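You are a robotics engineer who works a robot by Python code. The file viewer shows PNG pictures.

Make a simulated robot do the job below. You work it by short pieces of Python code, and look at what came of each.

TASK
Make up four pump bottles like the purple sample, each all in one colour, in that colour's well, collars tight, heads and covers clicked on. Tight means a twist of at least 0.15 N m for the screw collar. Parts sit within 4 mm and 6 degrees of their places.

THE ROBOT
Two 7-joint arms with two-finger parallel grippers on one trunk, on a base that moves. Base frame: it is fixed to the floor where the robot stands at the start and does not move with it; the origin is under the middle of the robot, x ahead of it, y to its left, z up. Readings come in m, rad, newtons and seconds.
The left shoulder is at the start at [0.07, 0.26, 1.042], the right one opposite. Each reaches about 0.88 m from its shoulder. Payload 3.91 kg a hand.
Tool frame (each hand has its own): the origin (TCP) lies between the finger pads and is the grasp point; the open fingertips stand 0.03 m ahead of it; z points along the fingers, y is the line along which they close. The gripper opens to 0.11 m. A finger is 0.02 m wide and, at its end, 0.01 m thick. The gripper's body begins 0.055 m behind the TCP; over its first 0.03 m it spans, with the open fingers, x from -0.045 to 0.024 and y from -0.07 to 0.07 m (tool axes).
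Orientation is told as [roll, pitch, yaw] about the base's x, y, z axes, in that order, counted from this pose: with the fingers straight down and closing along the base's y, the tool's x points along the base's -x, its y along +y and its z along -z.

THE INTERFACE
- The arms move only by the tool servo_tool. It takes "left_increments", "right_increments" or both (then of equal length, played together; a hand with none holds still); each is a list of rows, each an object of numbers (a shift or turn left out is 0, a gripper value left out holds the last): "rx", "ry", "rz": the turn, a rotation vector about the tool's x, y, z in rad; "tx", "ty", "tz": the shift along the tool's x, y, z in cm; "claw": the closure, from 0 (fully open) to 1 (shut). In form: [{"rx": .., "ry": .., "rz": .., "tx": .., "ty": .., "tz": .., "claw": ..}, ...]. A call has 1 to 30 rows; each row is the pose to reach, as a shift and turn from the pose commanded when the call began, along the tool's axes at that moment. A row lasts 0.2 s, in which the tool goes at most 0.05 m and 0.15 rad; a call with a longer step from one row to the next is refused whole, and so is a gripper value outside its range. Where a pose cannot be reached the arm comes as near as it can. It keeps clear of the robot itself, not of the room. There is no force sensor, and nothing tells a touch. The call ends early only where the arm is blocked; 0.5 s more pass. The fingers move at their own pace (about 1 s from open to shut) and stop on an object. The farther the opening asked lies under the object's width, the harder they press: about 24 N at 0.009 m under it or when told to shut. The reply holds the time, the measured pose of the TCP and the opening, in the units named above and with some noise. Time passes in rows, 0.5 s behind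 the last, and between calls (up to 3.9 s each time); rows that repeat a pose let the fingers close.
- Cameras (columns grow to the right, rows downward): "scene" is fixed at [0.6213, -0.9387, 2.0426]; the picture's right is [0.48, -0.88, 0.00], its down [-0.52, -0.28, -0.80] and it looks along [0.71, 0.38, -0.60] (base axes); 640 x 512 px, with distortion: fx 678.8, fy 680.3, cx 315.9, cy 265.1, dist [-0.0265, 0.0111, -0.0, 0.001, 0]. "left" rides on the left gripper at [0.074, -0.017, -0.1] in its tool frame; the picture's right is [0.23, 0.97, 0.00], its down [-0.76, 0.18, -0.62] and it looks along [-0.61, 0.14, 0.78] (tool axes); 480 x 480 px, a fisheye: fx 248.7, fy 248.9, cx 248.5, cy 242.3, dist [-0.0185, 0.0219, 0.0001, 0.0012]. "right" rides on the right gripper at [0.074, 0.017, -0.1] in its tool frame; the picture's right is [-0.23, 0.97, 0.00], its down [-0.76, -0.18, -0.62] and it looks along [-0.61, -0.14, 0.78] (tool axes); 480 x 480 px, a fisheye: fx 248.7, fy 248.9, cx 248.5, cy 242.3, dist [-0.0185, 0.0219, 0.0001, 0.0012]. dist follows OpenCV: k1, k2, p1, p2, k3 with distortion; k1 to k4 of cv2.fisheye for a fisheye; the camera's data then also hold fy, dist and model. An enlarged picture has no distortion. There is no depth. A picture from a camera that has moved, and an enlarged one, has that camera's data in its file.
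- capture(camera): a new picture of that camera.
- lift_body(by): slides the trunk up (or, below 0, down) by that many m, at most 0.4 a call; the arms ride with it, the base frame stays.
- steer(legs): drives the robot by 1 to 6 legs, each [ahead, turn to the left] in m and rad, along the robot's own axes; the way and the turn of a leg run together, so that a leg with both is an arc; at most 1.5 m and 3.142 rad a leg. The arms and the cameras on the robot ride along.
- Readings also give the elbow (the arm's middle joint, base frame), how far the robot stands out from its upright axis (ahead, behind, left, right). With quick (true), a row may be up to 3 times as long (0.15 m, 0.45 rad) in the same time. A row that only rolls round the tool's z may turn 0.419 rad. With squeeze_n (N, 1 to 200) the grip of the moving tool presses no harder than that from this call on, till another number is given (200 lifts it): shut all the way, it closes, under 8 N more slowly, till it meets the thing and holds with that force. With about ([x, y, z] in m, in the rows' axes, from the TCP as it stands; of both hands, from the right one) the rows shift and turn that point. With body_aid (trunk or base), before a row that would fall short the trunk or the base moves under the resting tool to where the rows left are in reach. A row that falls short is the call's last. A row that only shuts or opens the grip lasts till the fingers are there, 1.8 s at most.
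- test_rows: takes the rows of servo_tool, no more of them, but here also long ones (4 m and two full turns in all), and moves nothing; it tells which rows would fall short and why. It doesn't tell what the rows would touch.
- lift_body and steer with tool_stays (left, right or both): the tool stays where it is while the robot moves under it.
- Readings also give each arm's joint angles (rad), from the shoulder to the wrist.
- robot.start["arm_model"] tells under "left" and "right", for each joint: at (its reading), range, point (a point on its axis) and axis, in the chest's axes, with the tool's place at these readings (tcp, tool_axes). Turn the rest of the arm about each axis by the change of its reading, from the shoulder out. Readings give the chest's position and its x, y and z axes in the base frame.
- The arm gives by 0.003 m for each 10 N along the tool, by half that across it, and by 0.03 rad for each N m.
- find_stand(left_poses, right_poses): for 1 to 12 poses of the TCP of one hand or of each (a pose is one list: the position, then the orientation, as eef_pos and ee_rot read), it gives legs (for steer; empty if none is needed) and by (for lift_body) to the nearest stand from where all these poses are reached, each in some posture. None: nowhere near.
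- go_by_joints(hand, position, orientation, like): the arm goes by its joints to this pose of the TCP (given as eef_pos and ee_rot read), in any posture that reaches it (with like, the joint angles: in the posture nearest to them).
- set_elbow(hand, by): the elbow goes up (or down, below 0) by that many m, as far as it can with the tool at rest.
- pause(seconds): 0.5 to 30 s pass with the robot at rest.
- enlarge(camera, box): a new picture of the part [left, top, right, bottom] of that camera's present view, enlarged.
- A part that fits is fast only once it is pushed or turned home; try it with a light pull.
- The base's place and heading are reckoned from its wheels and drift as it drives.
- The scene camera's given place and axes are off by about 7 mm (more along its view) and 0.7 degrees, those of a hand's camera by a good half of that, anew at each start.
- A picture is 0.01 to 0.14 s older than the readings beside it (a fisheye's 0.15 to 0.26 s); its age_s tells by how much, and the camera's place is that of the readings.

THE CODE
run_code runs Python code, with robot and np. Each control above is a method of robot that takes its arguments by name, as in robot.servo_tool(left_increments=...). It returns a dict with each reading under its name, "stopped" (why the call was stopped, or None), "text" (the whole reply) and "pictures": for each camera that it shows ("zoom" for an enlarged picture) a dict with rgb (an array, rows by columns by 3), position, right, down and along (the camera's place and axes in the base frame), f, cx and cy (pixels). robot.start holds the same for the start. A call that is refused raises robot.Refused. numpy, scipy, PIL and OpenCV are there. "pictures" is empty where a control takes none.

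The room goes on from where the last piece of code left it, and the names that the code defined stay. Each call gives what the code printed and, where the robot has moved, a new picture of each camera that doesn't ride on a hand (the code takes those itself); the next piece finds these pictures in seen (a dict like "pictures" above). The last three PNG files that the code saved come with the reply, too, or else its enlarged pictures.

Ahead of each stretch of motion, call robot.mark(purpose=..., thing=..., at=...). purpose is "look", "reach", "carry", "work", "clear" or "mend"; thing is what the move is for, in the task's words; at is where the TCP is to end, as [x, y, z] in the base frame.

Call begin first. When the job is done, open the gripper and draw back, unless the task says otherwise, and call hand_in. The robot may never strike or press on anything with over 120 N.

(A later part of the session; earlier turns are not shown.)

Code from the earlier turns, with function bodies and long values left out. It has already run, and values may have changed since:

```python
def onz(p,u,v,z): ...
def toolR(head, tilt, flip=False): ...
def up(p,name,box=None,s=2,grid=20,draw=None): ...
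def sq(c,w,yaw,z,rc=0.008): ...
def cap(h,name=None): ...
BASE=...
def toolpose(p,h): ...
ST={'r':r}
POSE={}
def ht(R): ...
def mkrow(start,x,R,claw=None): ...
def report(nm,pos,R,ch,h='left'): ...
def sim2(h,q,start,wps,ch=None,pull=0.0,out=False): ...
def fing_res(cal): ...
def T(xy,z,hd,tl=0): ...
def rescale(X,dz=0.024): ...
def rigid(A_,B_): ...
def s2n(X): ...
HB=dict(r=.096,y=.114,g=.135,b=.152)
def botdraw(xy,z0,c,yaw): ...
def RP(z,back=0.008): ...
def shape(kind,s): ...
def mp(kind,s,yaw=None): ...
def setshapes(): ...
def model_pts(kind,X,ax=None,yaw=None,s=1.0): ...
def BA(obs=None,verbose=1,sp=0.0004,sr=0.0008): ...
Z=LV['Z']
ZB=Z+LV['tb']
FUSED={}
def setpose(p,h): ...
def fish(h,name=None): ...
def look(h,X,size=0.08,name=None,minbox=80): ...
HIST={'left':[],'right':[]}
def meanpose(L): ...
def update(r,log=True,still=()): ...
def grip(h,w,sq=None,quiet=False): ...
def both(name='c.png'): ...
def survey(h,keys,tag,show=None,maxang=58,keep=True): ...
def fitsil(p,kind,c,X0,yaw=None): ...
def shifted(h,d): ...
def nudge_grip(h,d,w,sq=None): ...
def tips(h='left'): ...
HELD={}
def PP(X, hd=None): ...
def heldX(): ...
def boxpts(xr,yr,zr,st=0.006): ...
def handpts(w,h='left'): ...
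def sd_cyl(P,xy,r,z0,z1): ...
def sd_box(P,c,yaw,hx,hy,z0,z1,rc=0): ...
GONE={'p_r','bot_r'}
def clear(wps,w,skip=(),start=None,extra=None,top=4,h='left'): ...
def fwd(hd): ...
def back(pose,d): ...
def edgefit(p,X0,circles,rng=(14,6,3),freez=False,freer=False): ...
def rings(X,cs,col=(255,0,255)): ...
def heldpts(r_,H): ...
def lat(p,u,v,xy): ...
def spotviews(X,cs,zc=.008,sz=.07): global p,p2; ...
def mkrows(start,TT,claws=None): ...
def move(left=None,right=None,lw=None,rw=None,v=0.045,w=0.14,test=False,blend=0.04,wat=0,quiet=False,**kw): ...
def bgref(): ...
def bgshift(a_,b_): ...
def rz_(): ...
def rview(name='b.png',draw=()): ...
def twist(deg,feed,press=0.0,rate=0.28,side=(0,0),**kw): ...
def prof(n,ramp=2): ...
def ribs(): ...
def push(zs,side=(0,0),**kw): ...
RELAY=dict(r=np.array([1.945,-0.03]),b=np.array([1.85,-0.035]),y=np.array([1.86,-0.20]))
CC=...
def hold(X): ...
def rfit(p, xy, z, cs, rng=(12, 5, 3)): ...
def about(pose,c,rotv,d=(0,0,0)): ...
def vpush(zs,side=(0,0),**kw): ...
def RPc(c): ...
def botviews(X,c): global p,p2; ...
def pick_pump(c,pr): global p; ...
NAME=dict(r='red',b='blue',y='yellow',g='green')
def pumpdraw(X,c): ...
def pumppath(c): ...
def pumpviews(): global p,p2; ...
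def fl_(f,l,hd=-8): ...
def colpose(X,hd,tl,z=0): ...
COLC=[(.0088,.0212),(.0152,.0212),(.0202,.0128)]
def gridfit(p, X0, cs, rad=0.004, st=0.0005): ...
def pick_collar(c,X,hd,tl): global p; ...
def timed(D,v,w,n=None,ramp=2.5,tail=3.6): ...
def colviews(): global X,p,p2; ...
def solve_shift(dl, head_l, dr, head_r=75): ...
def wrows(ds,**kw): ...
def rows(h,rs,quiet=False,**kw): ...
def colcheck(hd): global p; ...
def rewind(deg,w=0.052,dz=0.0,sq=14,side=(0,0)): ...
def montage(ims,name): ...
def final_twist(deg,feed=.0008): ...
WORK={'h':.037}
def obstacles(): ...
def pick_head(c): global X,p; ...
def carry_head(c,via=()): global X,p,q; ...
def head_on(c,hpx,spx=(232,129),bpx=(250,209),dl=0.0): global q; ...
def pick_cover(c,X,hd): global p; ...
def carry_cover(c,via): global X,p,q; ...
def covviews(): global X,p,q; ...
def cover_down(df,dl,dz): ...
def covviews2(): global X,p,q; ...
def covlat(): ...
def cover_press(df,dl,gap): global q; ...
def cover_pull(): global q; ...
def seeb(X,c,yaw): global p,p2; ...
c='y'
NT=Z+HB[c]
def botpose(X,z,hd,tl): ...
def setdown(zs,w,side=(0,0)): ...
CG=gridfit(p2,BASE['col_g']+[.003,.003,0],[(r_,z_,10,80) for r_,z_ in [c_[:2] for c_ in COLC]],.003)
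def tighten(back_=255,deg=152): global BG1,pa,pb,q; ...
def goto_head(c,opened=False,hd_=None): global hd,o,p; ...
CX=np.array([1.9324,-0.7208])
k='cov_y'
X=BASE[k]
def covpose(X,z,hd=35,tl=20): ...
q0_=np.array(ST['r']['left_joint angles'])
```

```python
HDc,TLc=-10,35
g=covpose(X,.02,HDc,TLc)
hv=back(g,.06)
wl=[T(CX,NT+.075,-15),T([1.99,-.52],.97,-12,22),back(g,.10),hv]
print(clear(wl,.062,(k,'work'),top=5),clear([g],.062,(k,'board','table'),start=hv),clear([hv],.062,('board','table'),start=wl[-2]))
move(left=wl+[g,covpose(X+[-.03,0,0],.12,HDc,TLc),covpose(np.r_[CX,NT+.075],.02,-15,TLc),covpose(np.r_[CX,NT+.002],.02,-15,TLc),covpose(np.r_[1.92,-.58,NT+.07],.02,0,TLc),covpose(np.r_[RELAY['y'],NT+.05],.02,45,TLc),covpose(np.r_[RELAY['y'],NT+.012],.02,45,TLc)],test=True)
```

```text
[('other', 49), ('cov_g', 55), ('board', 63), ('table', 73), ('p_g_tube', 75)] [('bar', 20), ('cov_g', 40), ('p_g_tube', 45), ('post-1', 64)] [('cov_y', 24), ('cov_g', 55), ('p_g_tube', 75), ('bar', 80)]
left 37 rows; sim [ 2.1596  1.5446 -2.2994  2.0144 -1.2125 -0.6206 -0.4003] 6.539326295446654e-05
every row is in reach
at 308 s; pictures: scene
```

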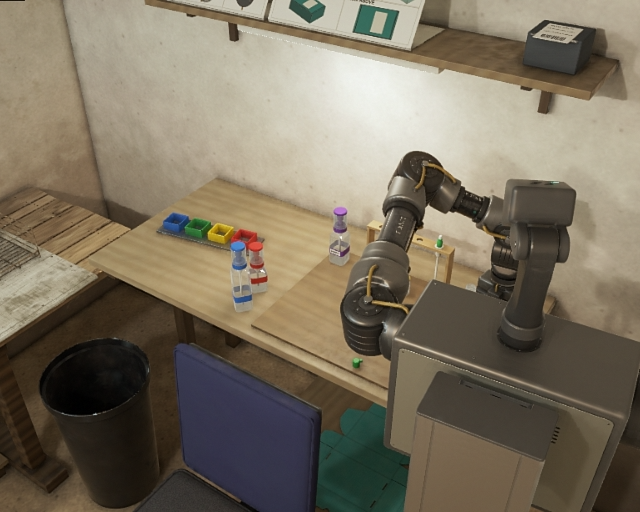

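```python
robot.mark(purpose='clear',thing='yellow head',at=list(POSE['left'][0]));grip('left',0.04,quiet=True)
robot.mark(purpose='reach',thing='yellow cover',at=list(wl[-1][0]))
move(left=wl,lw=.062,wat=.4)
p=look('left',X+[0,0,.04],.09);X1=gridfit(p,X,CC,.005);print(X1,X1-X);up(p,'a.png',s=1.5,grid=40,draw=rings(X1,CC+[(.0199,0)]))
q=rview();fish('right');both()
# the green collar and the rack's post, seen on the way
p2=look('left',BASE['col_g']+[0,0,.02],.12);up(p2,'b.png',s=2,grid=40,draw=rings(CG,COLC));PG_front=p2
```

```text
left n 14 err mm [-0.6 -0.1  0.4] deg [-0.02  0.34  0.08]
left [ 2.0705 -0.4096  0.9026] head/tilt/lean -9.92 34.67 0.08 w 0.0621 q [1.6, 0.96, -2.06, 1.57, -0.55, -0.22, -1.2] elb [1.74, -0.28, 1.23]
[ 2.1132 -0.4158  0.8084] [-0.0005  0.0013  0.    ]
at 312 s; pictures: scene, a.png, c.png, b.png
```

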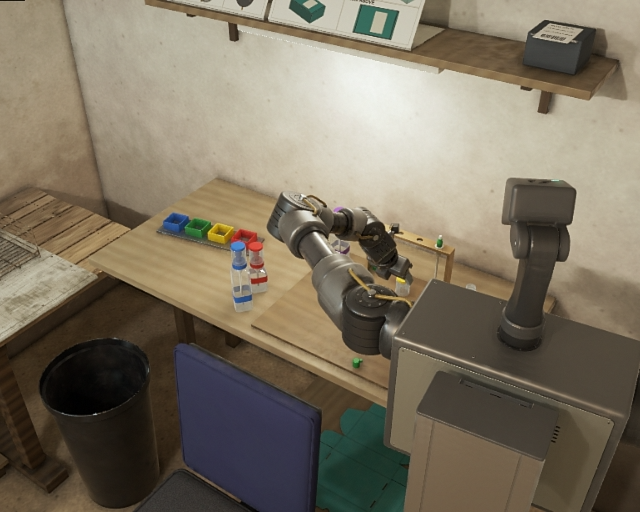

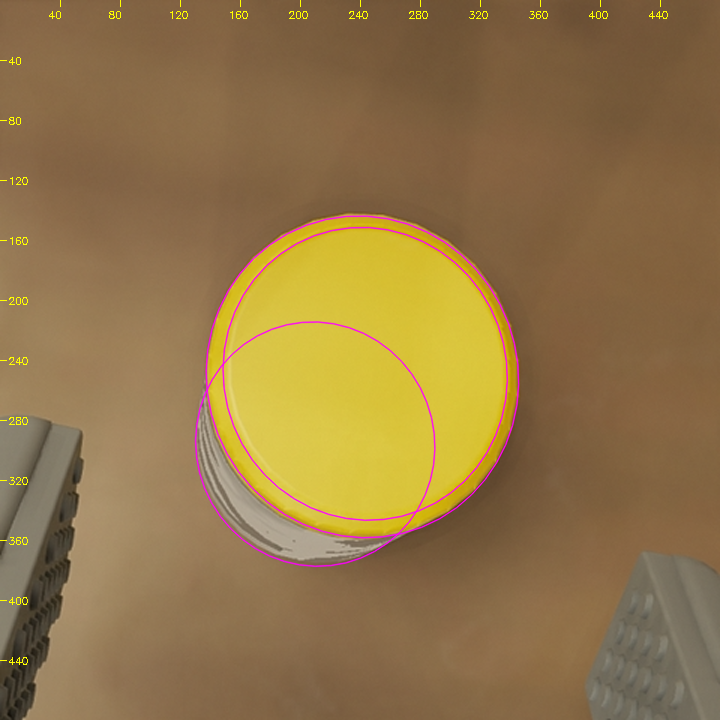

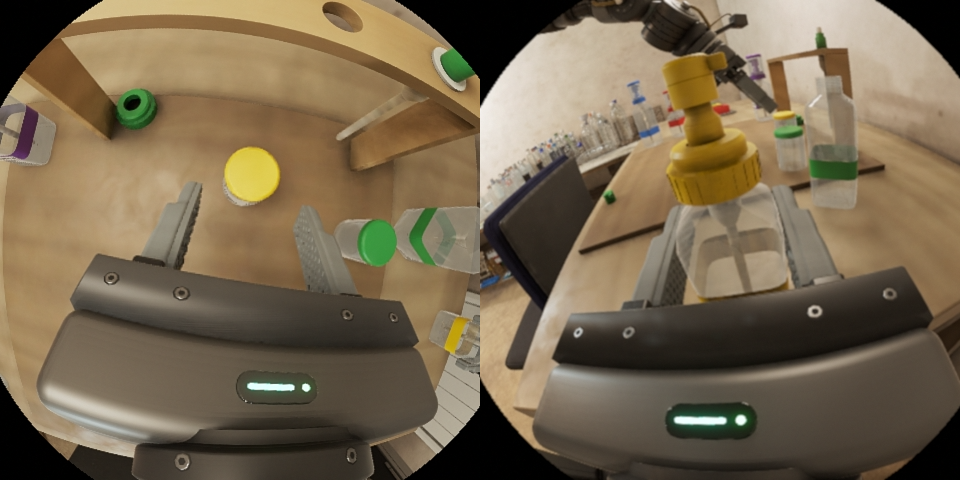

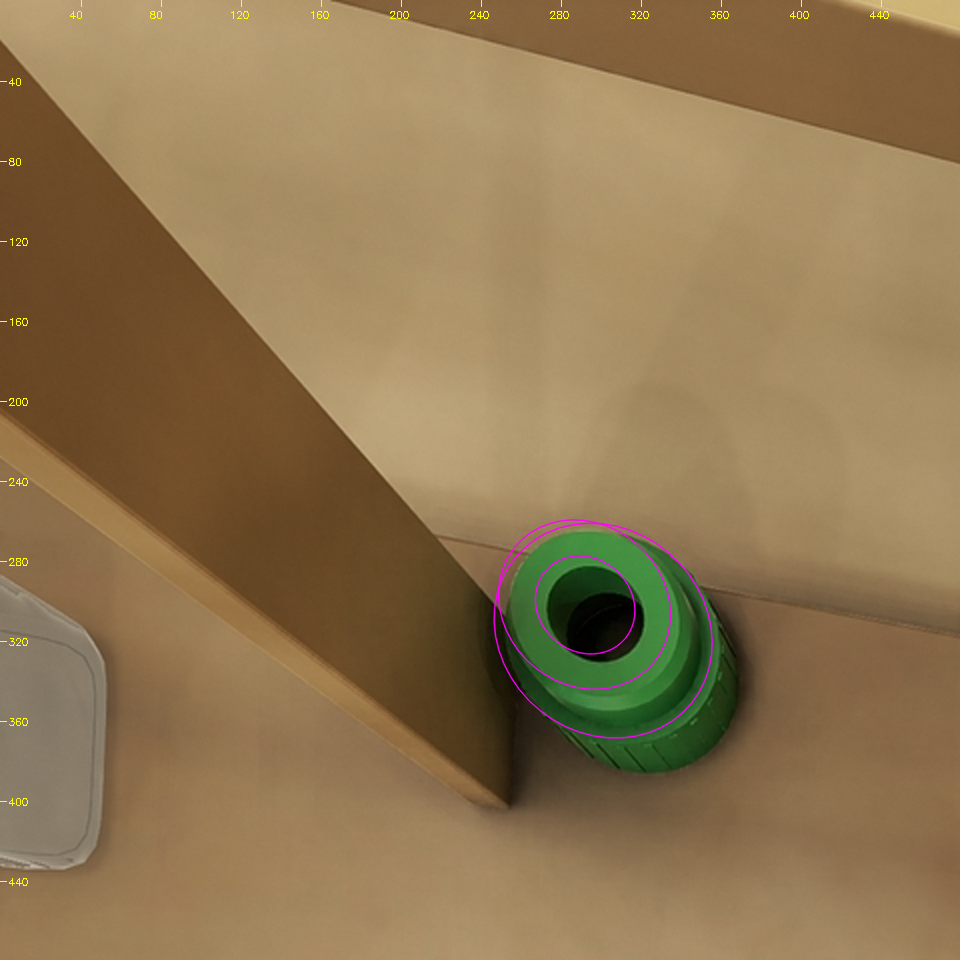

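```python
print('post front inner',onz(p2,255,403,ZB),'front outer',onz(p2,235,400,ZB),'back inner',onz(p2,258,320,ZB),'collar',onz(p2,297,306,ZB+.0215))
def pick_cover(c,X,hd,tl=20):
    global p
    k='cov_'+c;g=covpose(X,.02,hd,tl);robot.mark(purpose='reach',thing=NAME[c]+' cover',at=list(g[0]))
    move(left=[g],v=.025,quiet=True)
    p=look('left',X+[0,0,.05],.07);X1=gridfit(p,X,CC,.004);x,R=POSE['left'];rel=R.T@(X1-x);print('rel',rel,X1-X);up(p,'a.png',s=1.2,grid=40,draw=rings(X1,CC))
    assert abs(rel[1])<.005 and np.linalg.norm(X1-X)<.005
    nudge_grip('left',R@[0,rel[1],0],0,200)
    x,R=POSE['left'];X1=x+R@[rel[0],0,rel[2]];X1[2]=X[2];p=look('left',X+[0,0,.05],.07);X1=gridfit(p,X1,CC,.003);hold(X1);GONE.add(k)
    up(p,'b.png',s=1.2,grid=40,draw=rings(X1,CC+[(.0199,0)]))
pick_cover(c,X1,HDc,TLc);fish('right');both()
```

```text
post front inner [ 2.1611 -0.283   0.8084] front outer [ 2.1618 -0.2752  0.8084] back inner [ 2.1946 -0.2852  0.8084] collar [ 2.1897 -0.3091  0.8299]
left n 7 err mm [0.5 1.3 1.7] deg [ 0.22 -0.04 -0.06]
rel [-0.0195  0.0005  0.0429] [0.0002 0.001  0.    ]
left [ 2.1061 -0.4129  0.8544] head/tilt/lean -10.0 34.99 -0.17 w 0.0393 q [1.5, 0.84, -2.1, 1.36, -0.43, -0.16, -1.22] elb [1.77, -0.31, 1.2]
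held at [-0.0192 -0.0002  0.0426]
at 315 s; pictures: scene, a.png, b.png, c.png
```

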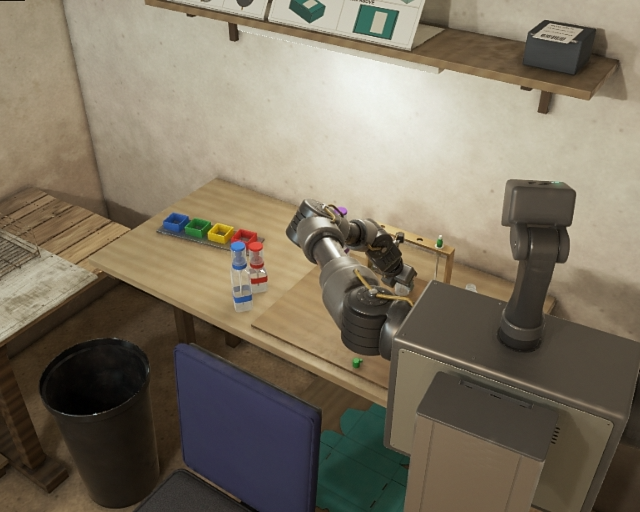

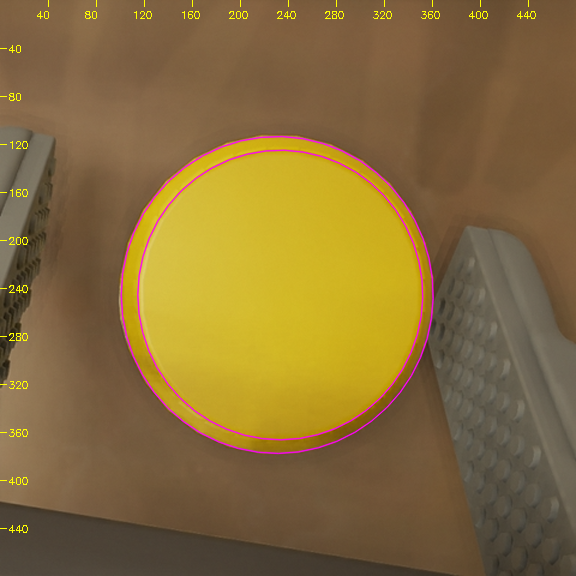

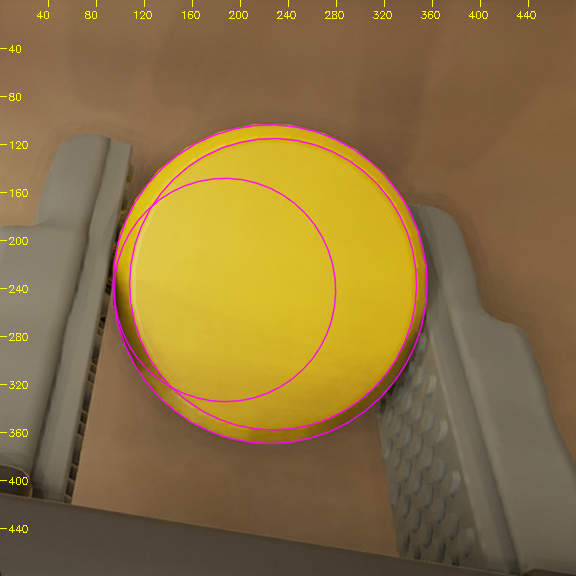

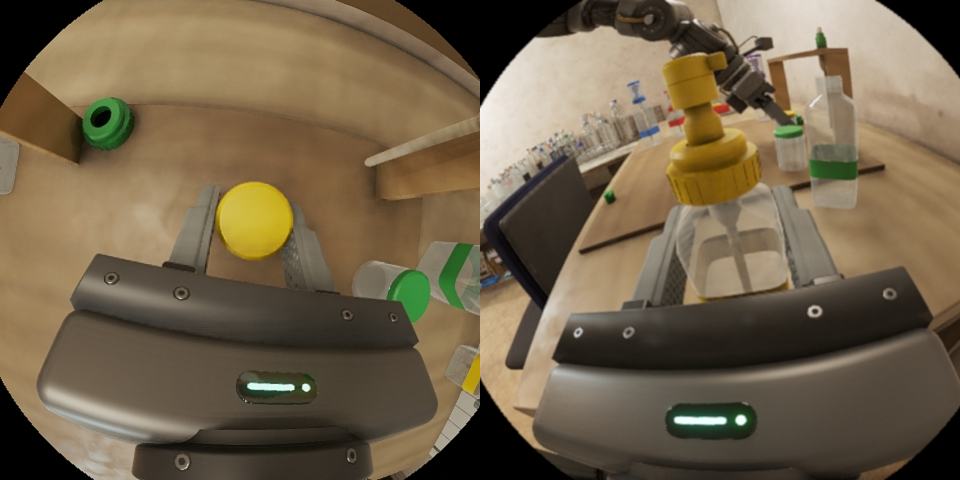

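```python
X=heldX()
carry_cover(c,[PP(X+[-.025,0,.06]),PP([2.0,-.50,NT+.05],-12)])
```

```text
[('bar', 21), ('work', 24), ('cov_g', 43), ('p_g_tube', 54)]
left n 15 err mm [-0.6 -2.4 -0.5] deg [-0.03 -0.17  0.12]
left [ 1.9234 -0.7211  1.0116] head/tilt/lean -14.88 35.17 -0.01 w 0.0393 q [1.92, 0.29, -2.02, 2.3, -1.17, -0.57, 0.13] elb [1.86, -0.49, 1.35]
cover base [ 1.932  -0.7232  0.9657] above NT 0.05151372288926925
at 318 s; pictures: scene, a.png, b.png
```

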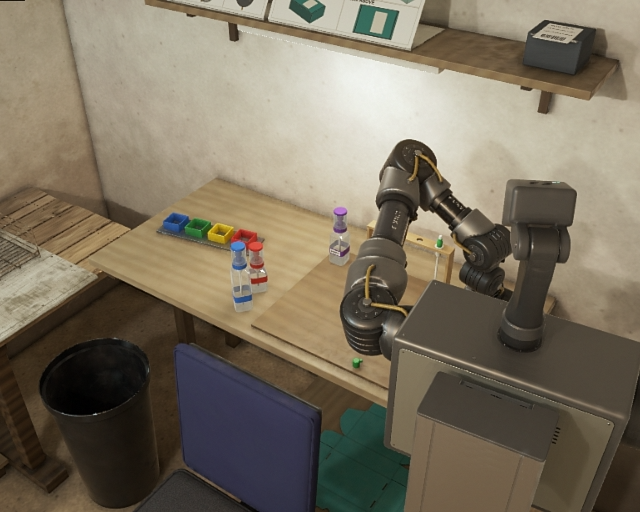

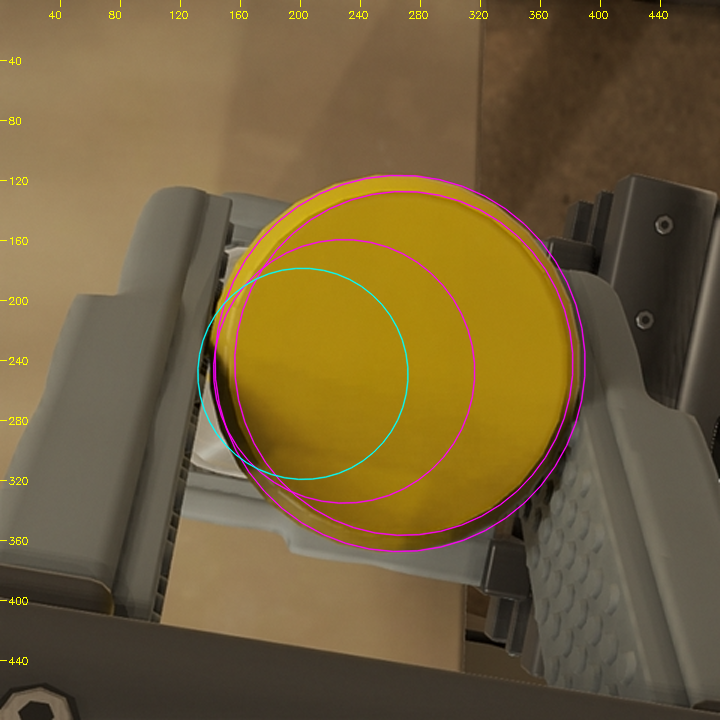

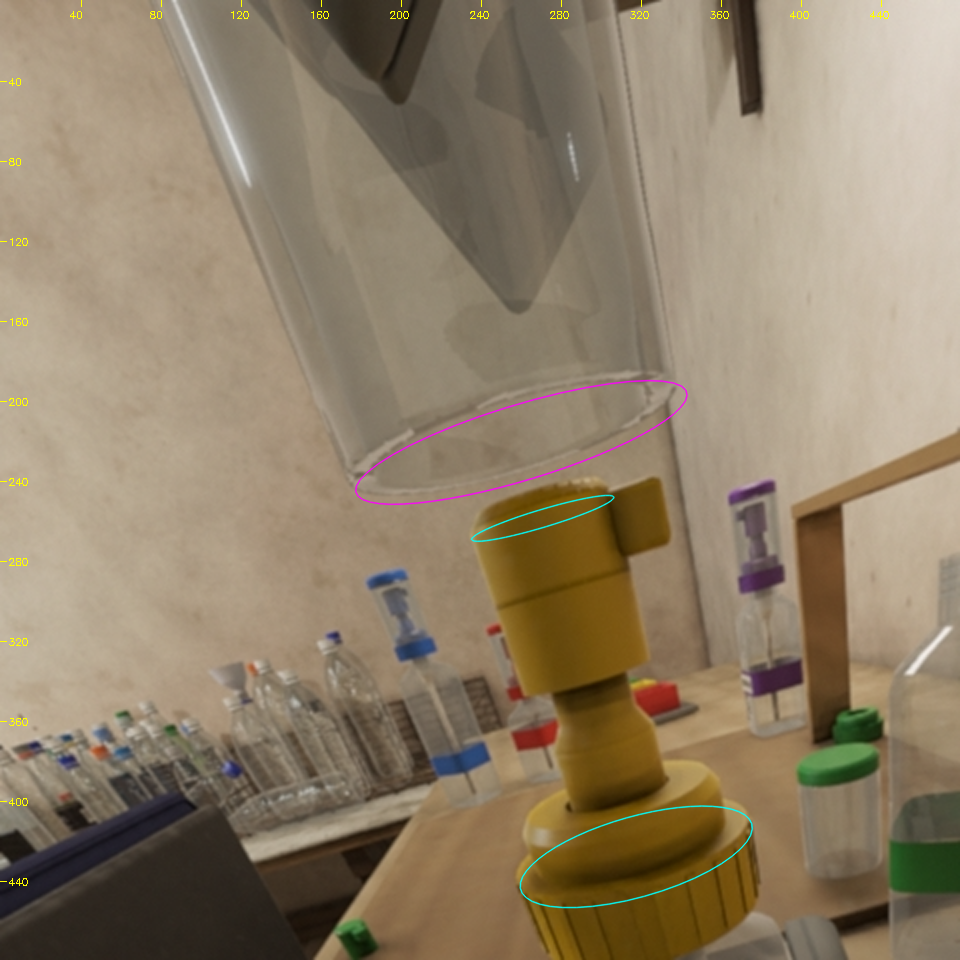

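```python
for nm,pts in dict(rim=[(175,238),(338,190)],covtop=[(82,0),(307,0)],head=[(235,266),(330,240),(335,268)],headb=[(262,346),(324,330)],col=[(258,437),(377,409)]).items():
    a_=[lat(q,*u,CX) for u in pts];print(nm,a_,'mid %.2f w %.2f'%((a_[0][0]+a_[1][0])/2,a_[1][0]-a_[0][0]))
Xv=gridfit(p,X,CC,.003);print(Xv,(CX-Xv[:2])@fwd(-15),(CX-Xv[:2])@fwd(75))
# the right hand's fingers and the bottle's edge as the left camera sees them
pl=look('left',[*CX,NT-.02],.12);fb=[]
up(pl,'a.png',s=2,grid=40,draw=[(sq(CX,.0505,-15,NT-.03,.01),(0,255,255))]+rings([*CX,NT],[(.0207,.001)],(0,255,255))+rings(Xv,CC))
```

```text
rim [(-20.4, 0.9675), (19.3, 0.9673)] mid -0.55 w 39.70
covtop [(-19.7, 0.9975), (19.0, 0.9912)] mid -0.35 w 38.70
head [(-9.2, 0.9603), (15.5, 0.9598), (15.5, 0.9544)] mid 3.15 w 24.70
headb [(-9.1, 0.9425), (9.4, 0.942)] mid 0.15 w 18.50
col [(-19.9, 0.9189), (20.9, 0.9172)] mid 0.50 w 40.80
[ 1.932  -0.7226  0.9657] -8.144693636142051e-05 0.0018667122226057242
at 318 s; pictures: a.png
```

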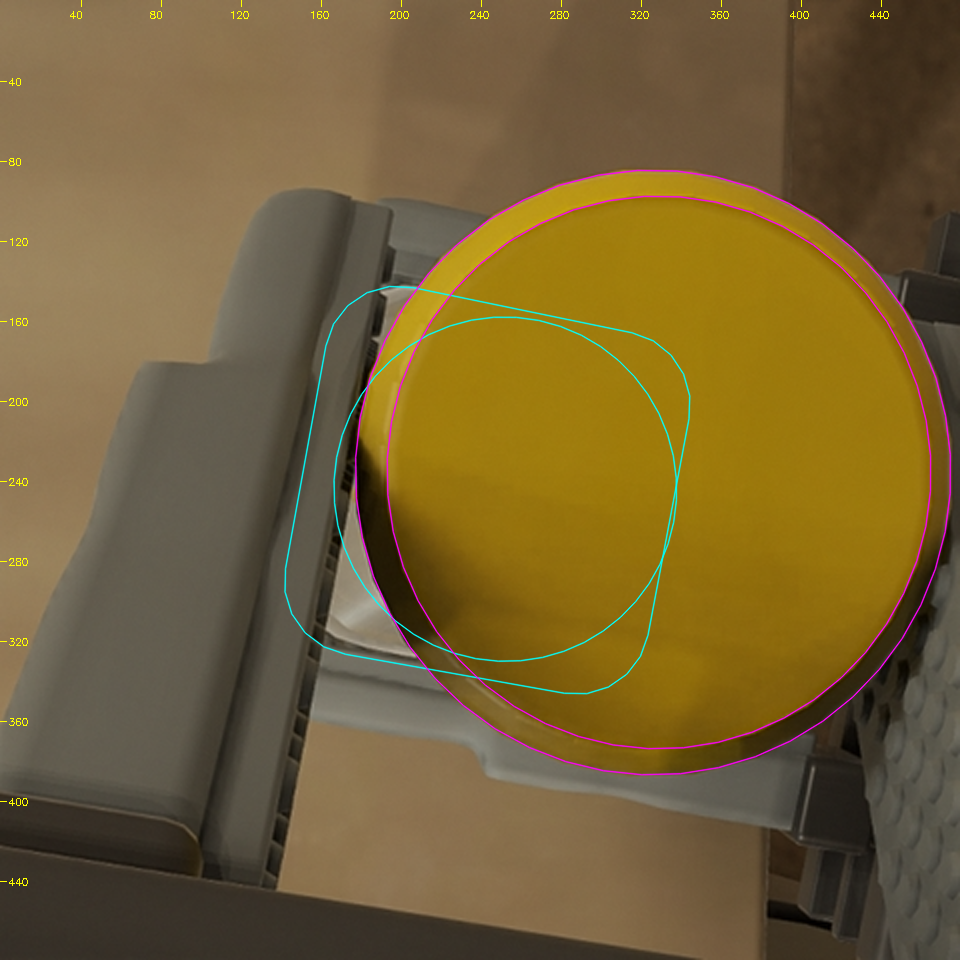

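```python
def refresh(n=4):
    for h in('left','right'):
        L_=[toolpose(cap(h),h) for _ in range(n)];m_=meanpose(L_);print(h,'was',POSE[h][0],'now',m_[0],np.std([l[0] for l in L_],0))
        HIST[h]=L_;POSE[h]=FUSED[h]=m_;fish(h)
refresh()
q=look('right',[*CX,NT+.052],.045);up(q,'b.png',s=2,grid=40,draw=rings(heldX()+[0,0,.0017],[(.0199,0)]))
print(heldX())
```

```text
left was [ 1.9234 -0.7211  1.0116] now [ 1.924  -0.7205  1.0121] [0. 0. 0.]
right was [ 1.9305 -0.7275  0.8745] now [ 1.9303 -0.7283  0.8752] [0. 0. 0.]
[ 1.9325 -0.7225  0.9661]
at 318 s; pictures: b.png
```

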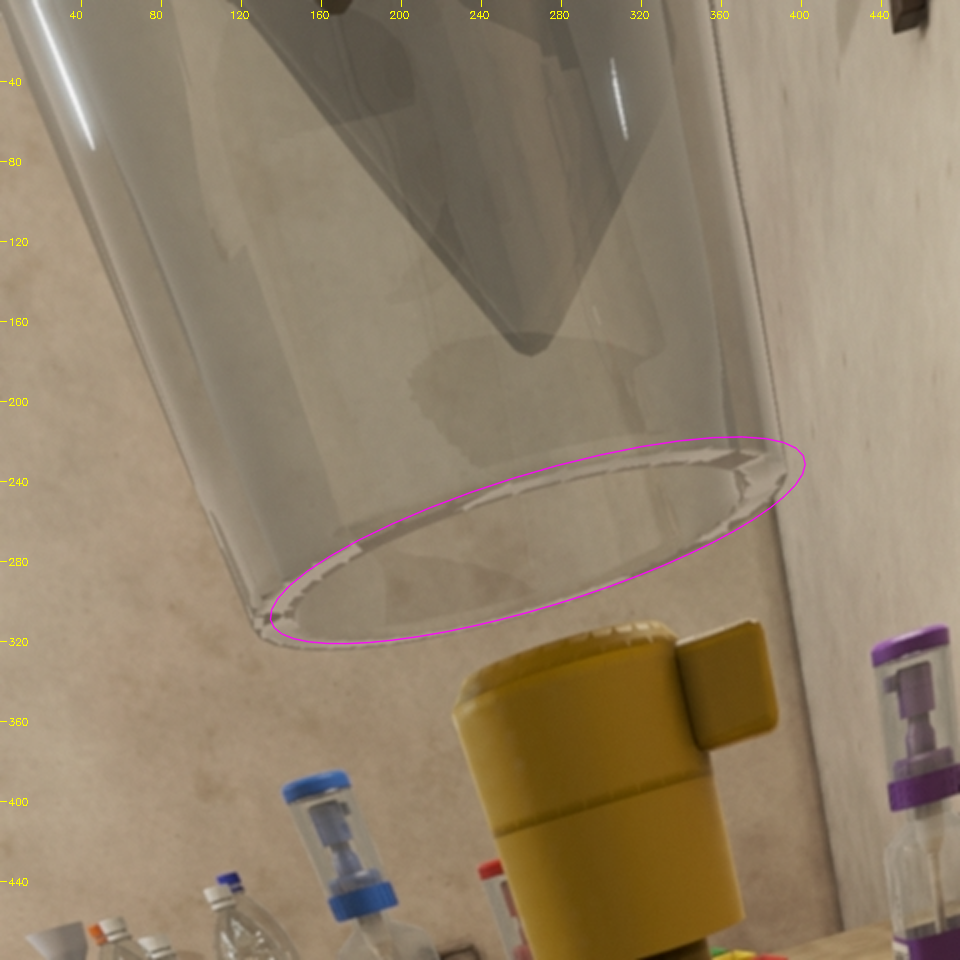

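```python
cover_down(1.1,1.5,.038)
q=look('right',[*CX,NT+.012],.05);up(q,'b.png',s=2,grid=40,draw=rings(heldX()+[0,0,.0017],[(.0199,0)])+rings([*CX,NT],[(.0204,.003)],(0,255,255)))
```

```text
left [ 1.9248 -0.719   0.973 ] head/tilt/lean -14.93 35.05 0.01 w 0.0395 q [1.84, 0.28, -2.06, 2.26, -1.14, -0.66, 0.09] elb [1.86, -0.49, 1.32]
right [ 1.9304 -0.7275  0.8743] head/tilt/lean 74.98 89.73 0.08 w 0.0494 q [0.77, 0.32, -1.54, 1.49, 0.16, 0.21, -2.31] elb [1.76, -1.18, 0.97]
cover base [ 1.9333 -0.7211  0.9271] above NT 0.012901251514315759
at 320 s; pictures: scene, a.png, b.png
```

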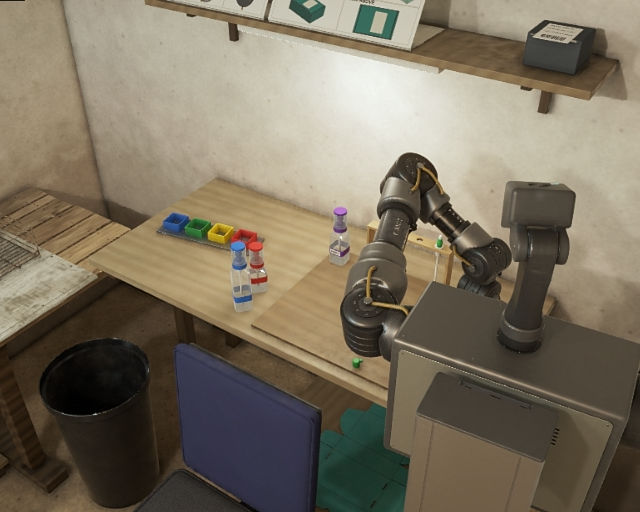

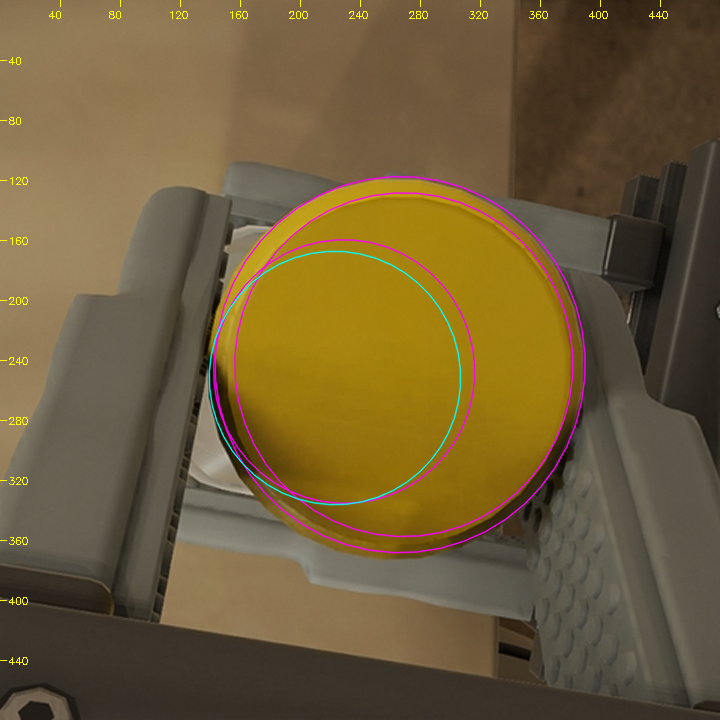

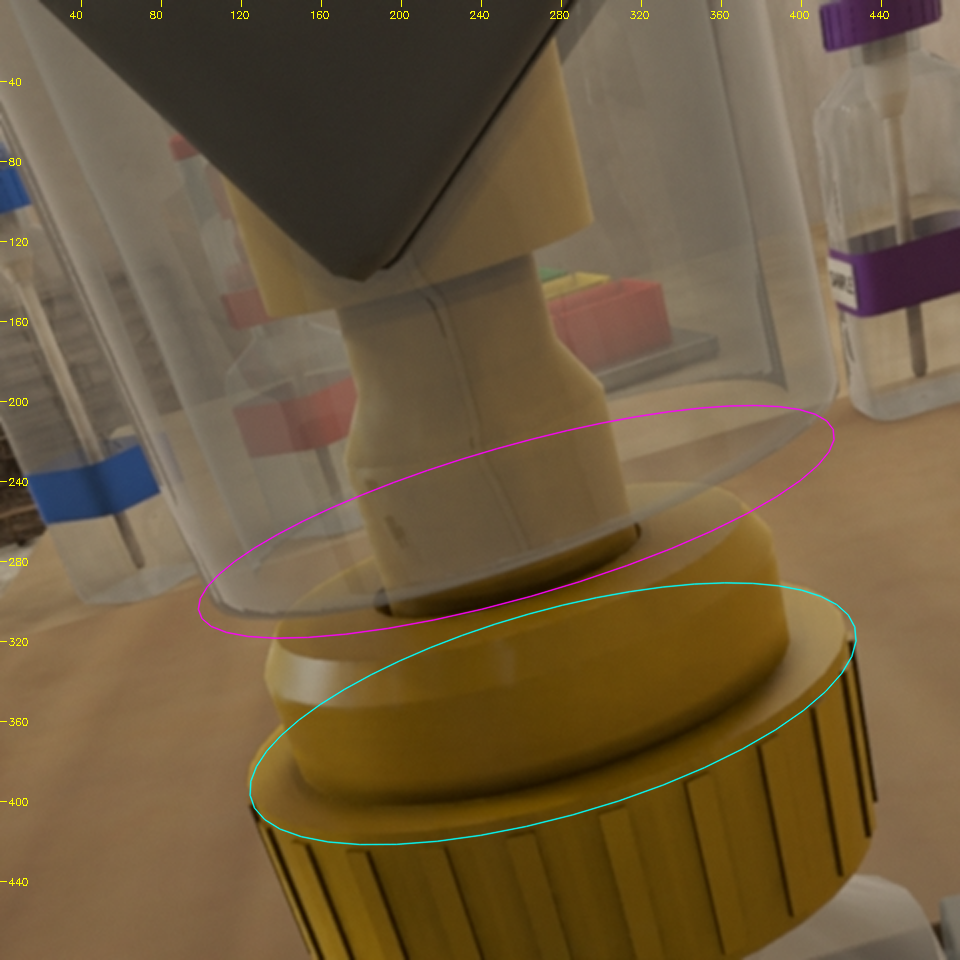

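```python
for nm,pts in dict(rim=[(101,295),(418,196)],covtop=[(0,72),(383,0)],col=[(124,392),(424,315)]).items():
    a_=[lat(q,*u,CX) for u in pts];print(nm,a_,'mid %.2f w %.2f'%((a_[0][0]+a_[1][0])/2,a_[1][0]-a_[0][0]))
Xv=gridfit(p,heldX(),CC,.003);print(Xv,(CX-Xv[:2])@fwd(-15),(CX-Xv[:2])@fwd(75))
q3=look('right',[*CX,NT+.035],.09);up(q3,'b.png',s=2,grid=40,draw=rings(heldX()+[0,0,.0025],[(.0199,0),(.0199,.0478)]))
```

```text
rim [(-18.3, 0.9299), (21.3, 0.9309)] mid 1.50 w 39.60
covtop [(-19.6, 0.9524), (20.6, 0.9492)] mid 0.50 w 40.20
col [(-20.2, 0.9184), (20.0, 0.9173)] mid -0.10 w 40.20
[ 1.9328 -0.7204  0.9271] -0.000261542108835685 -0.0004590489251339164
at 320 s; pictures: b.png
```

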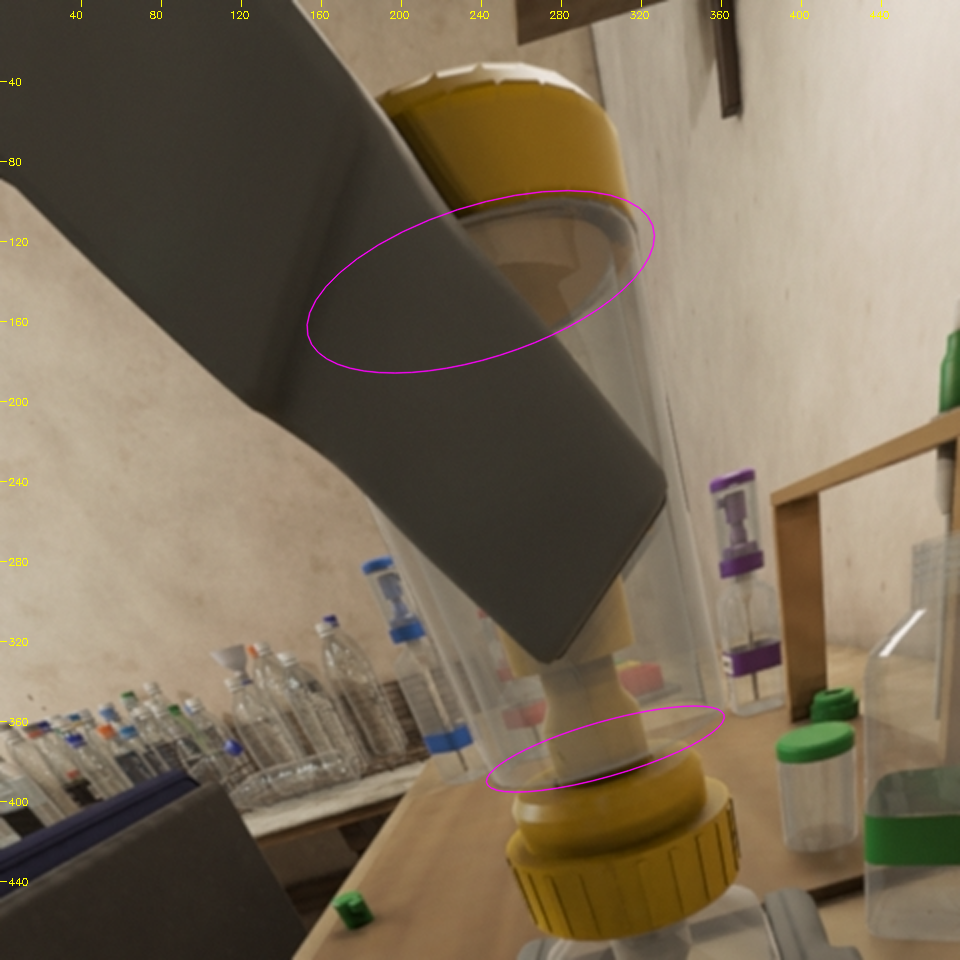

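```python
def cover_press2(df,dl,gap,rot=0.0,hp=.038):
    global q
    P0=POSE['left'];cen=heldX()+[0,0,hp];d=fl_(df,dl,-15);ax=np.r_[fwd(75),0]*np.radians(rot)
    robot.mark(purpose='work',thing=NAME[c]+' cover',at=list(P0[0]+d-[0,0,gap]))
    zs=[.0005,.0015,.004,gap-.005,gap-.002,gap+.001,gap+.0035,gap+.0047];fr=[.6,1,1,1,1,1,1,1]
    rows('left',[mkrow(P0,*about(P0,cen,ax*f_,d*f_-[0,0,z])) for z,f_ in zip(zs,fr)])
    print('went down',P0[0][2]-POSE['left'][0][2],'of',gap)
    q=look('right',[*CX,NT+.012],.05);up(q,'b.png',s=2,grid=40);q3=look('right',[*CX,NT+.03],.09);up(q3,'a.png',s=1.5,grid=40,draw=rings([*CX,NT+.0032],[(.0199,0),(.0199,.0478)]))
cover_press2(0,-.4,.0126,2.3)
```

```text
left [ 1.9241 -0.7197  0.9615] head/tilt/lean -14.97 32.77 -0.08 w 0.0395 q [1.81, 0.29, -2.06, 2.23, -1.13, -0.63, 0.05] elb [1.87, -0.49, 1.3]
right [ 1.9292 -0.7276  0.8743] head/tilt/lean 75.07 89.81 0.19 w 0.0494 q [0.77, 0.32, -1.54, 1.49, 0.16, 0.21, -2.32] elb [1.76, -1.18, 0.97]
went down 0.011547565662854087 of 0.0126
at 322 s; pictures: scene, b.png, a.png
```

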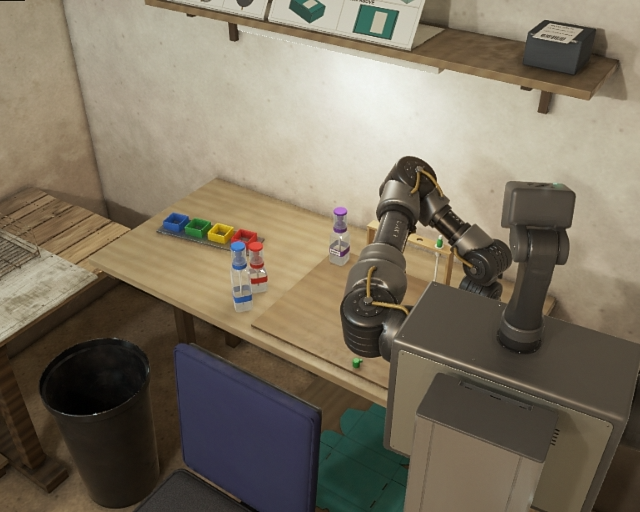

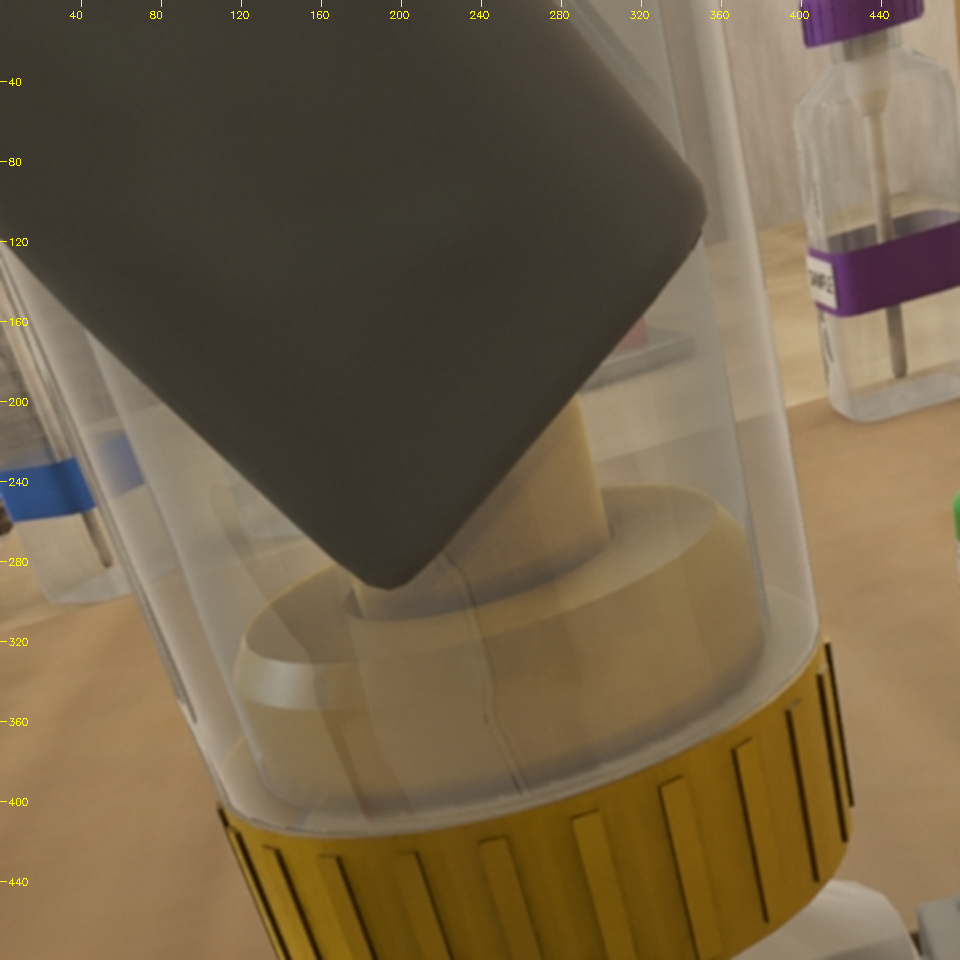

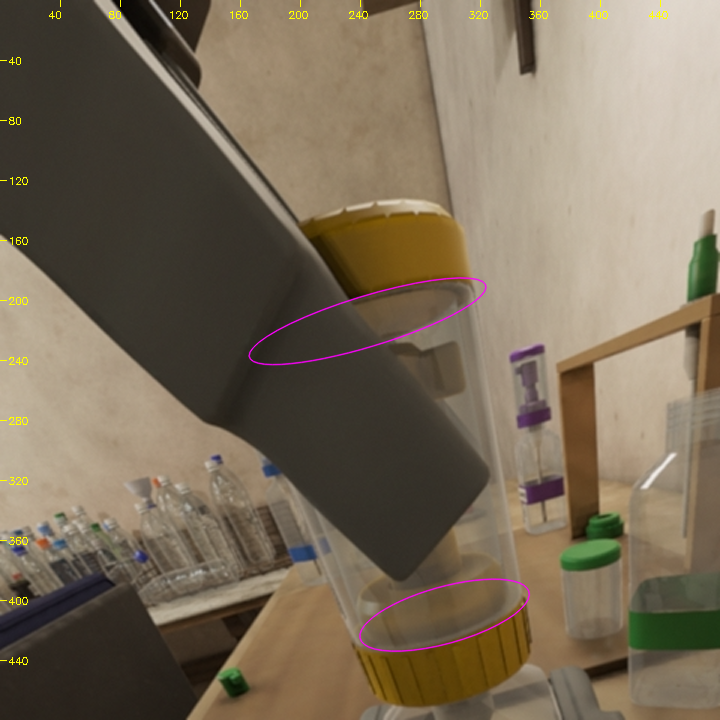

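```python
cover_pull()
```

```text
left [ 1.9234 -0.719   0.9632] head/tilt/lean -14.91 32.75 -0.11 w 0.0395 q [1.82, 0.28, -2.06, 2.24, -1.13, -0.63, 0.06] elb [1.87, -0.49, 1.31]
right [ 1.9291 -0.7259  0.8754] head/tilt/lean 75.12 89.92 0.48 w 0.0494 q [0.78, 0.32, -1.54, 1.5, 0.16, 0.21, -2.32] elb [1.76, -1.18, 0.96]
left up 0.001759050713211363 right up 0.001100080713541507 yaw mrad 2.4 pitch 7.6 match 0.99
at 323 s; pictures: scene, b.png
```

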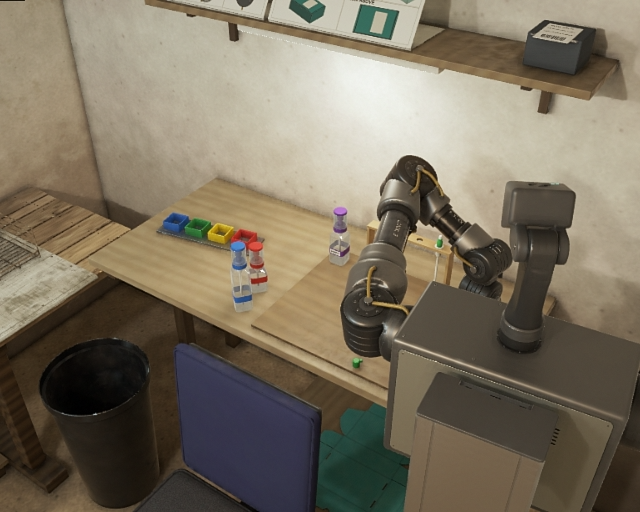

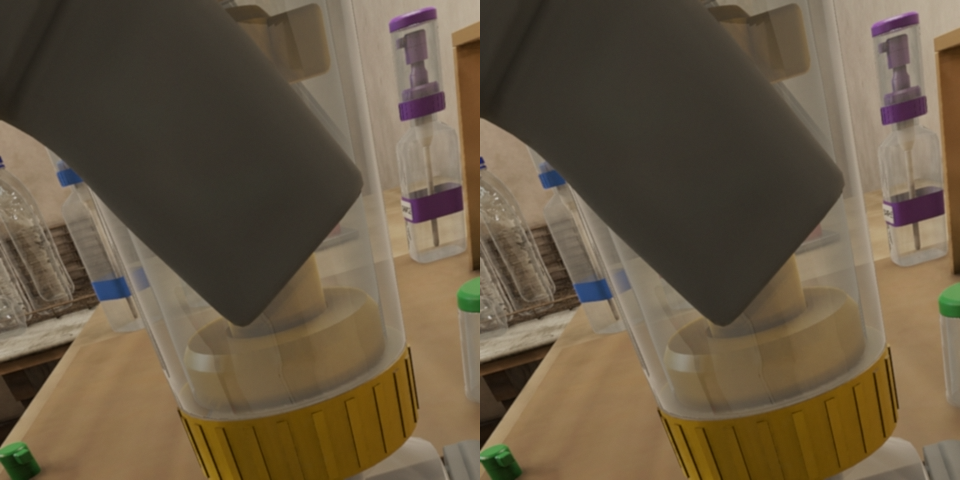

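```python
def hold_bottle():
    Xb=np.r_[CX+[-.0005,.0008],Z+.0013];x,R=POSE['left'];hd_,tl_,_=ht(R)
    off=R.T@(Xb-x);off[1]*=.3;HELD.update(off=off,hd=hd_,R=toolR(hd_,tl_));WORK['h']=None;print(HELD['off'],hd_,tl_);return Xb
Xb=hold_bottle()
RX=RELAY[c]
wl=[PP([Xb[0]+.006,Xb[1]+.03,Z+.03]),PP([1.925,-.60,Z+.06],-5),PP([1.87,-.28,Z+.06],38),PP([*RX,ZB+.035],45),PP([*RX,ZB+.005],45)]
print(clear(wl[:-1],.04,('other','table'),extra=heldpts(.03,.175),top=6))
move(left=wl,test=True)
# from stand C: which grips reach both the waiting places and the wells?
```

```text
[-0.0812 -0.0003  0.1419] -14.91 32.75
[('board', 35), ('h_g', 74), ('bot_g', 77), ('cov_g', 99), ('done_b', 103), ('done_r', 128)]
left 17 rows; sim [ 2.2117  1.5302 -2.3106  1.9935 -1.2619 -0.5551 -0.3924] 0.00012036363643715975
every row is in reach
at 323 s; pictures: scene
```

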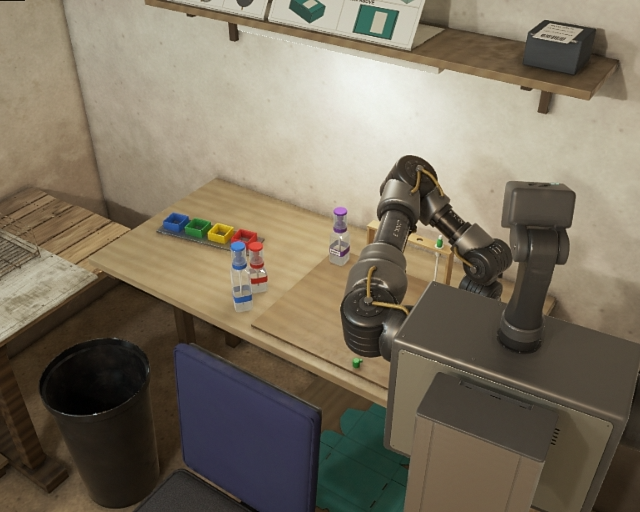

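```python
chC=(1.13,0.33,1.15,np.radians(-65))
def sidepose(X,c,hd,tl=75,short=.006): 
    R=toolR(hd,tl);return (np.array([X[0],X[1],X[2]+HB[c]-.040])-short*R[:,2],R)
for nm,X_,c_,hd_ in [('y relay',[1.86,-.2,ZB],'y',-45),('y alt',[1.97,-.145,ZB],'y',-45),('y alt2',[1.915,-.155,ZB],'y',-45),('b',[1.85,-.036,Z],'b',-45),('r',[1.945,-.03,Z],'r',-45),('well r',[2.112,.127,Z+.006],'r',5.7),('well y',[2.104,.212,Z+.006],'y',5.7),('well b',[2.088,.38,Z+.006],'b',5.7)]:
    for tl in(60,75): report(nm+' %d'%tl,*sidepose(X_,c_,hd_,tl),chC)
for tl in(20,35,50): 
    for hd in(5.7,-20): report('green cover %d %d'%(tl,hd),*covpose(np.array([2.096,.296,Z+.006+HB['g']+.003]),.02,hd,tl),chC)
```

```text
y relay 60   sw(j2<90) (-171.0, 167.0) sw(j2>90) None best [ 1.04  0.71 -1.03  1.23 -0.35 -0.86 -1.64] m1.11 sw106
y relay 75   sw(j2<90) (-172.0, 165.0) sw(j2>90) None best [ 1.07  0.74 -1.4   1.26  0.2  -0.82 -1.71] m1.14 sw96
y alt 60     sw(j2<90) (-168.0, 170.0) sw(j2>90) None best [ 1.3   0.85 -1.52  1.01 -0.33 -0.47 -1.37] m0.98 sw81
y alt 75     sw(j2<90) (-169.0, 171.0) sw(j2>90) None best [ 0.9   0.8  -0.97  1.06  0.09 -0.5  -1.93] m1.03 sw108
y alt2 60    sw(j2<90) (-171.0, 170.0) sw(j2>90) None best [ 0.91  0.77 -0.77  1.22 -0.35 -0.78 -1.83] m1.12 sw113
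y alt2 75    sw(j2<90) (-169.0, 169.0) sw(j2>90) None best [ 1.01  0.85 -1.31  1.25  0.17 -0.7  -1.72] m1.22 sw95
b 60         sw(j2<90) (-179.0, 178.0) sw(j2>90) None best [ 0.41  0.73 -0.03  1.83 -0.7  -1.11 -1.88] m0.68 sw134
b 75         sw(j2<90) (-161.0, 170.0) sw(j2>90) None best [ 1.26  1.18 -1.84  1.85  0.44 -1.   -1.65] m0.66 sw77
r 60         sw(j2<90) (-164.0, 174.0) sw(j2>90) None best [ 0.47  0.91 -0.33  1.46 -0.38 -0.72 -1.94] m1.05 sw117
r 75         sw(j2<90) (-164.0, 170.0) sw(j2>90) None best [ 0.89  1.12 -1.42  1.46  0.34 -0.63 -1.66] m1.06 sw82
well r 60    sw(j2<90) (-164.0, 171.0) sw(j2>90) None best [ 0.74  0.95 -0.58  0.96 -0.12 -1.08 -1.69] m0.93 sw112
well r 75    sw(j2<90) (-160.0, 173.0) sw(j2>90) None best [ 0.88  1.01 -1.17  0.96  0.12 -1.08 -1.43] m0.93 sw90
well y 60    sw(j2<90) (-178.0, 165.0) sw(j2>90) None best [ 0.57  1.21 -0.55  1.22 -0.49 -1.06 -1.23] m0.95 sw94
well y 75    sw(j2<90) (-174.0, 164.0) sw(j2>90) None best [ 0.35  1.07 -0.46  1.23  0.44 -1.05 -1.97] m0.95 sw108
well b 60    sw(j2<90) (-179.0, 168.0) sw(j2>90) (-29.0, 129.0) best [-0.24  0.95  0.78  1.52 -0.42 -1.09 -1.92] m0.91 sw127
well b 75    sw(j2<90) (-170.0, 165.0) sw(j2>90) (-20.0, 136.0) best [ 0.91  1.69 -1.58  1.56 -0.01 -1.02 -0.94] m0.88 sw57
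green cover 20 5 sw(j2<90) (-180.0, 179.0) sw(j2>90) (-27.0, 19.0) best [2.04 0.76 1.98 0.8  0.86 0.58 0.96] m0.59 sw-25
green cover 20 -20 sw(j2<90) (-175.0, 69.0) sw(j2>90) None best [2.1  0.85 2.03 0.76 0.92 0.56 0.49] m0.53 sw-16
green cover 35 5 sw(j2<90) (-125.0, 170.0) sw(j2>90) (-27.0, 72.0) best [1.95 0.54 1.84 1.2  0.72 0.11 0.88] m0.72 sw-47
green cover 35 -20 sw(j2<90) (-169.0, 127.0) sw(j2>90) (-41.0, 81.0) best [-0.27  1.89 -0.15  1.19 -0.74  0.1  -0.93] m0.68 sw49
green cover 50 5 sw(j2<90) (-177.0, 180.0) sw(j2>90) None best [ 1.73  0.38  1.73  1.42  0.64 -0.3   1.04] m0.78 sw-67
green cover 50 -20 sw(j2<90) (-177.0, 180.0) sw(j2>90) (-37.0, 108.0) best [ 0.57  1.74 -0.78  1.42 -0.64 -0.29 -1.07] m0.83 sw68
at 323 s; pictures: none, as the robot has not moved
```

```python
RELAY['y']=RX=np.array([1.91,-0.168])
wl=[PP([Xb[0]+.006,Xb[1]+.03,Z+.03]),PP([1.93,-.60,Z+.055],-5),PP([1.91,-.25,Z+.055],38),PP([*RX,ZB+.035],45),PP([*RX,ZB+.005],45)]
cl=clear(wl[:-1],.04,('other','table'),extra=heldpts(.03,.175),top=6);print(cl);assert cl[0][1]>20
robot.mark(purpose='carry',thing='yellow pump bottle',at=list(wl[-1][0]))
grip('right',.075,quiet=True)
move(left=wl,rw=.11,v=.04)
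X=heldX();print(X);seeb(X,c,45)
p2=look('right',X+[0,0,.07],.22);up(p2,'c.png',s=1.5,grid=40,draw=botdraw(X[:2],X[2],c,45)[3:])
```

```text
[('board', 35), ('bot_g', 74), ('done_r', 81), ('done_b', 83), ('cov_g', 88), ('h_g', 97)]
left n 19 err mm [ 3.8 -0.  -1.4] deg [-0.15 -0.34 -0.21]
left [ 1.908  -0.1742  0.9753] head/tilt/lean 44.79 32.88 0.35 w 0.0395 q [2.05, 1.41, -2.22, 1.75, -1.09, -0.46, -0.54] elb [1.59, -0.2, 1.25]
right [ 1.9306 -0.7278  0.8733] head/tilt/lean 75.07 89.59 0.09 w 0.1103 q [0.77, 0.32, -1.54, 1.49, 0.16, 0.21, -2.31] elb [1.76, -1.18, 0.96]
[ 1.9148 -0.1685  0.812 ]
at 328 s; pictures: scene, b.png, a.png, c.png
```

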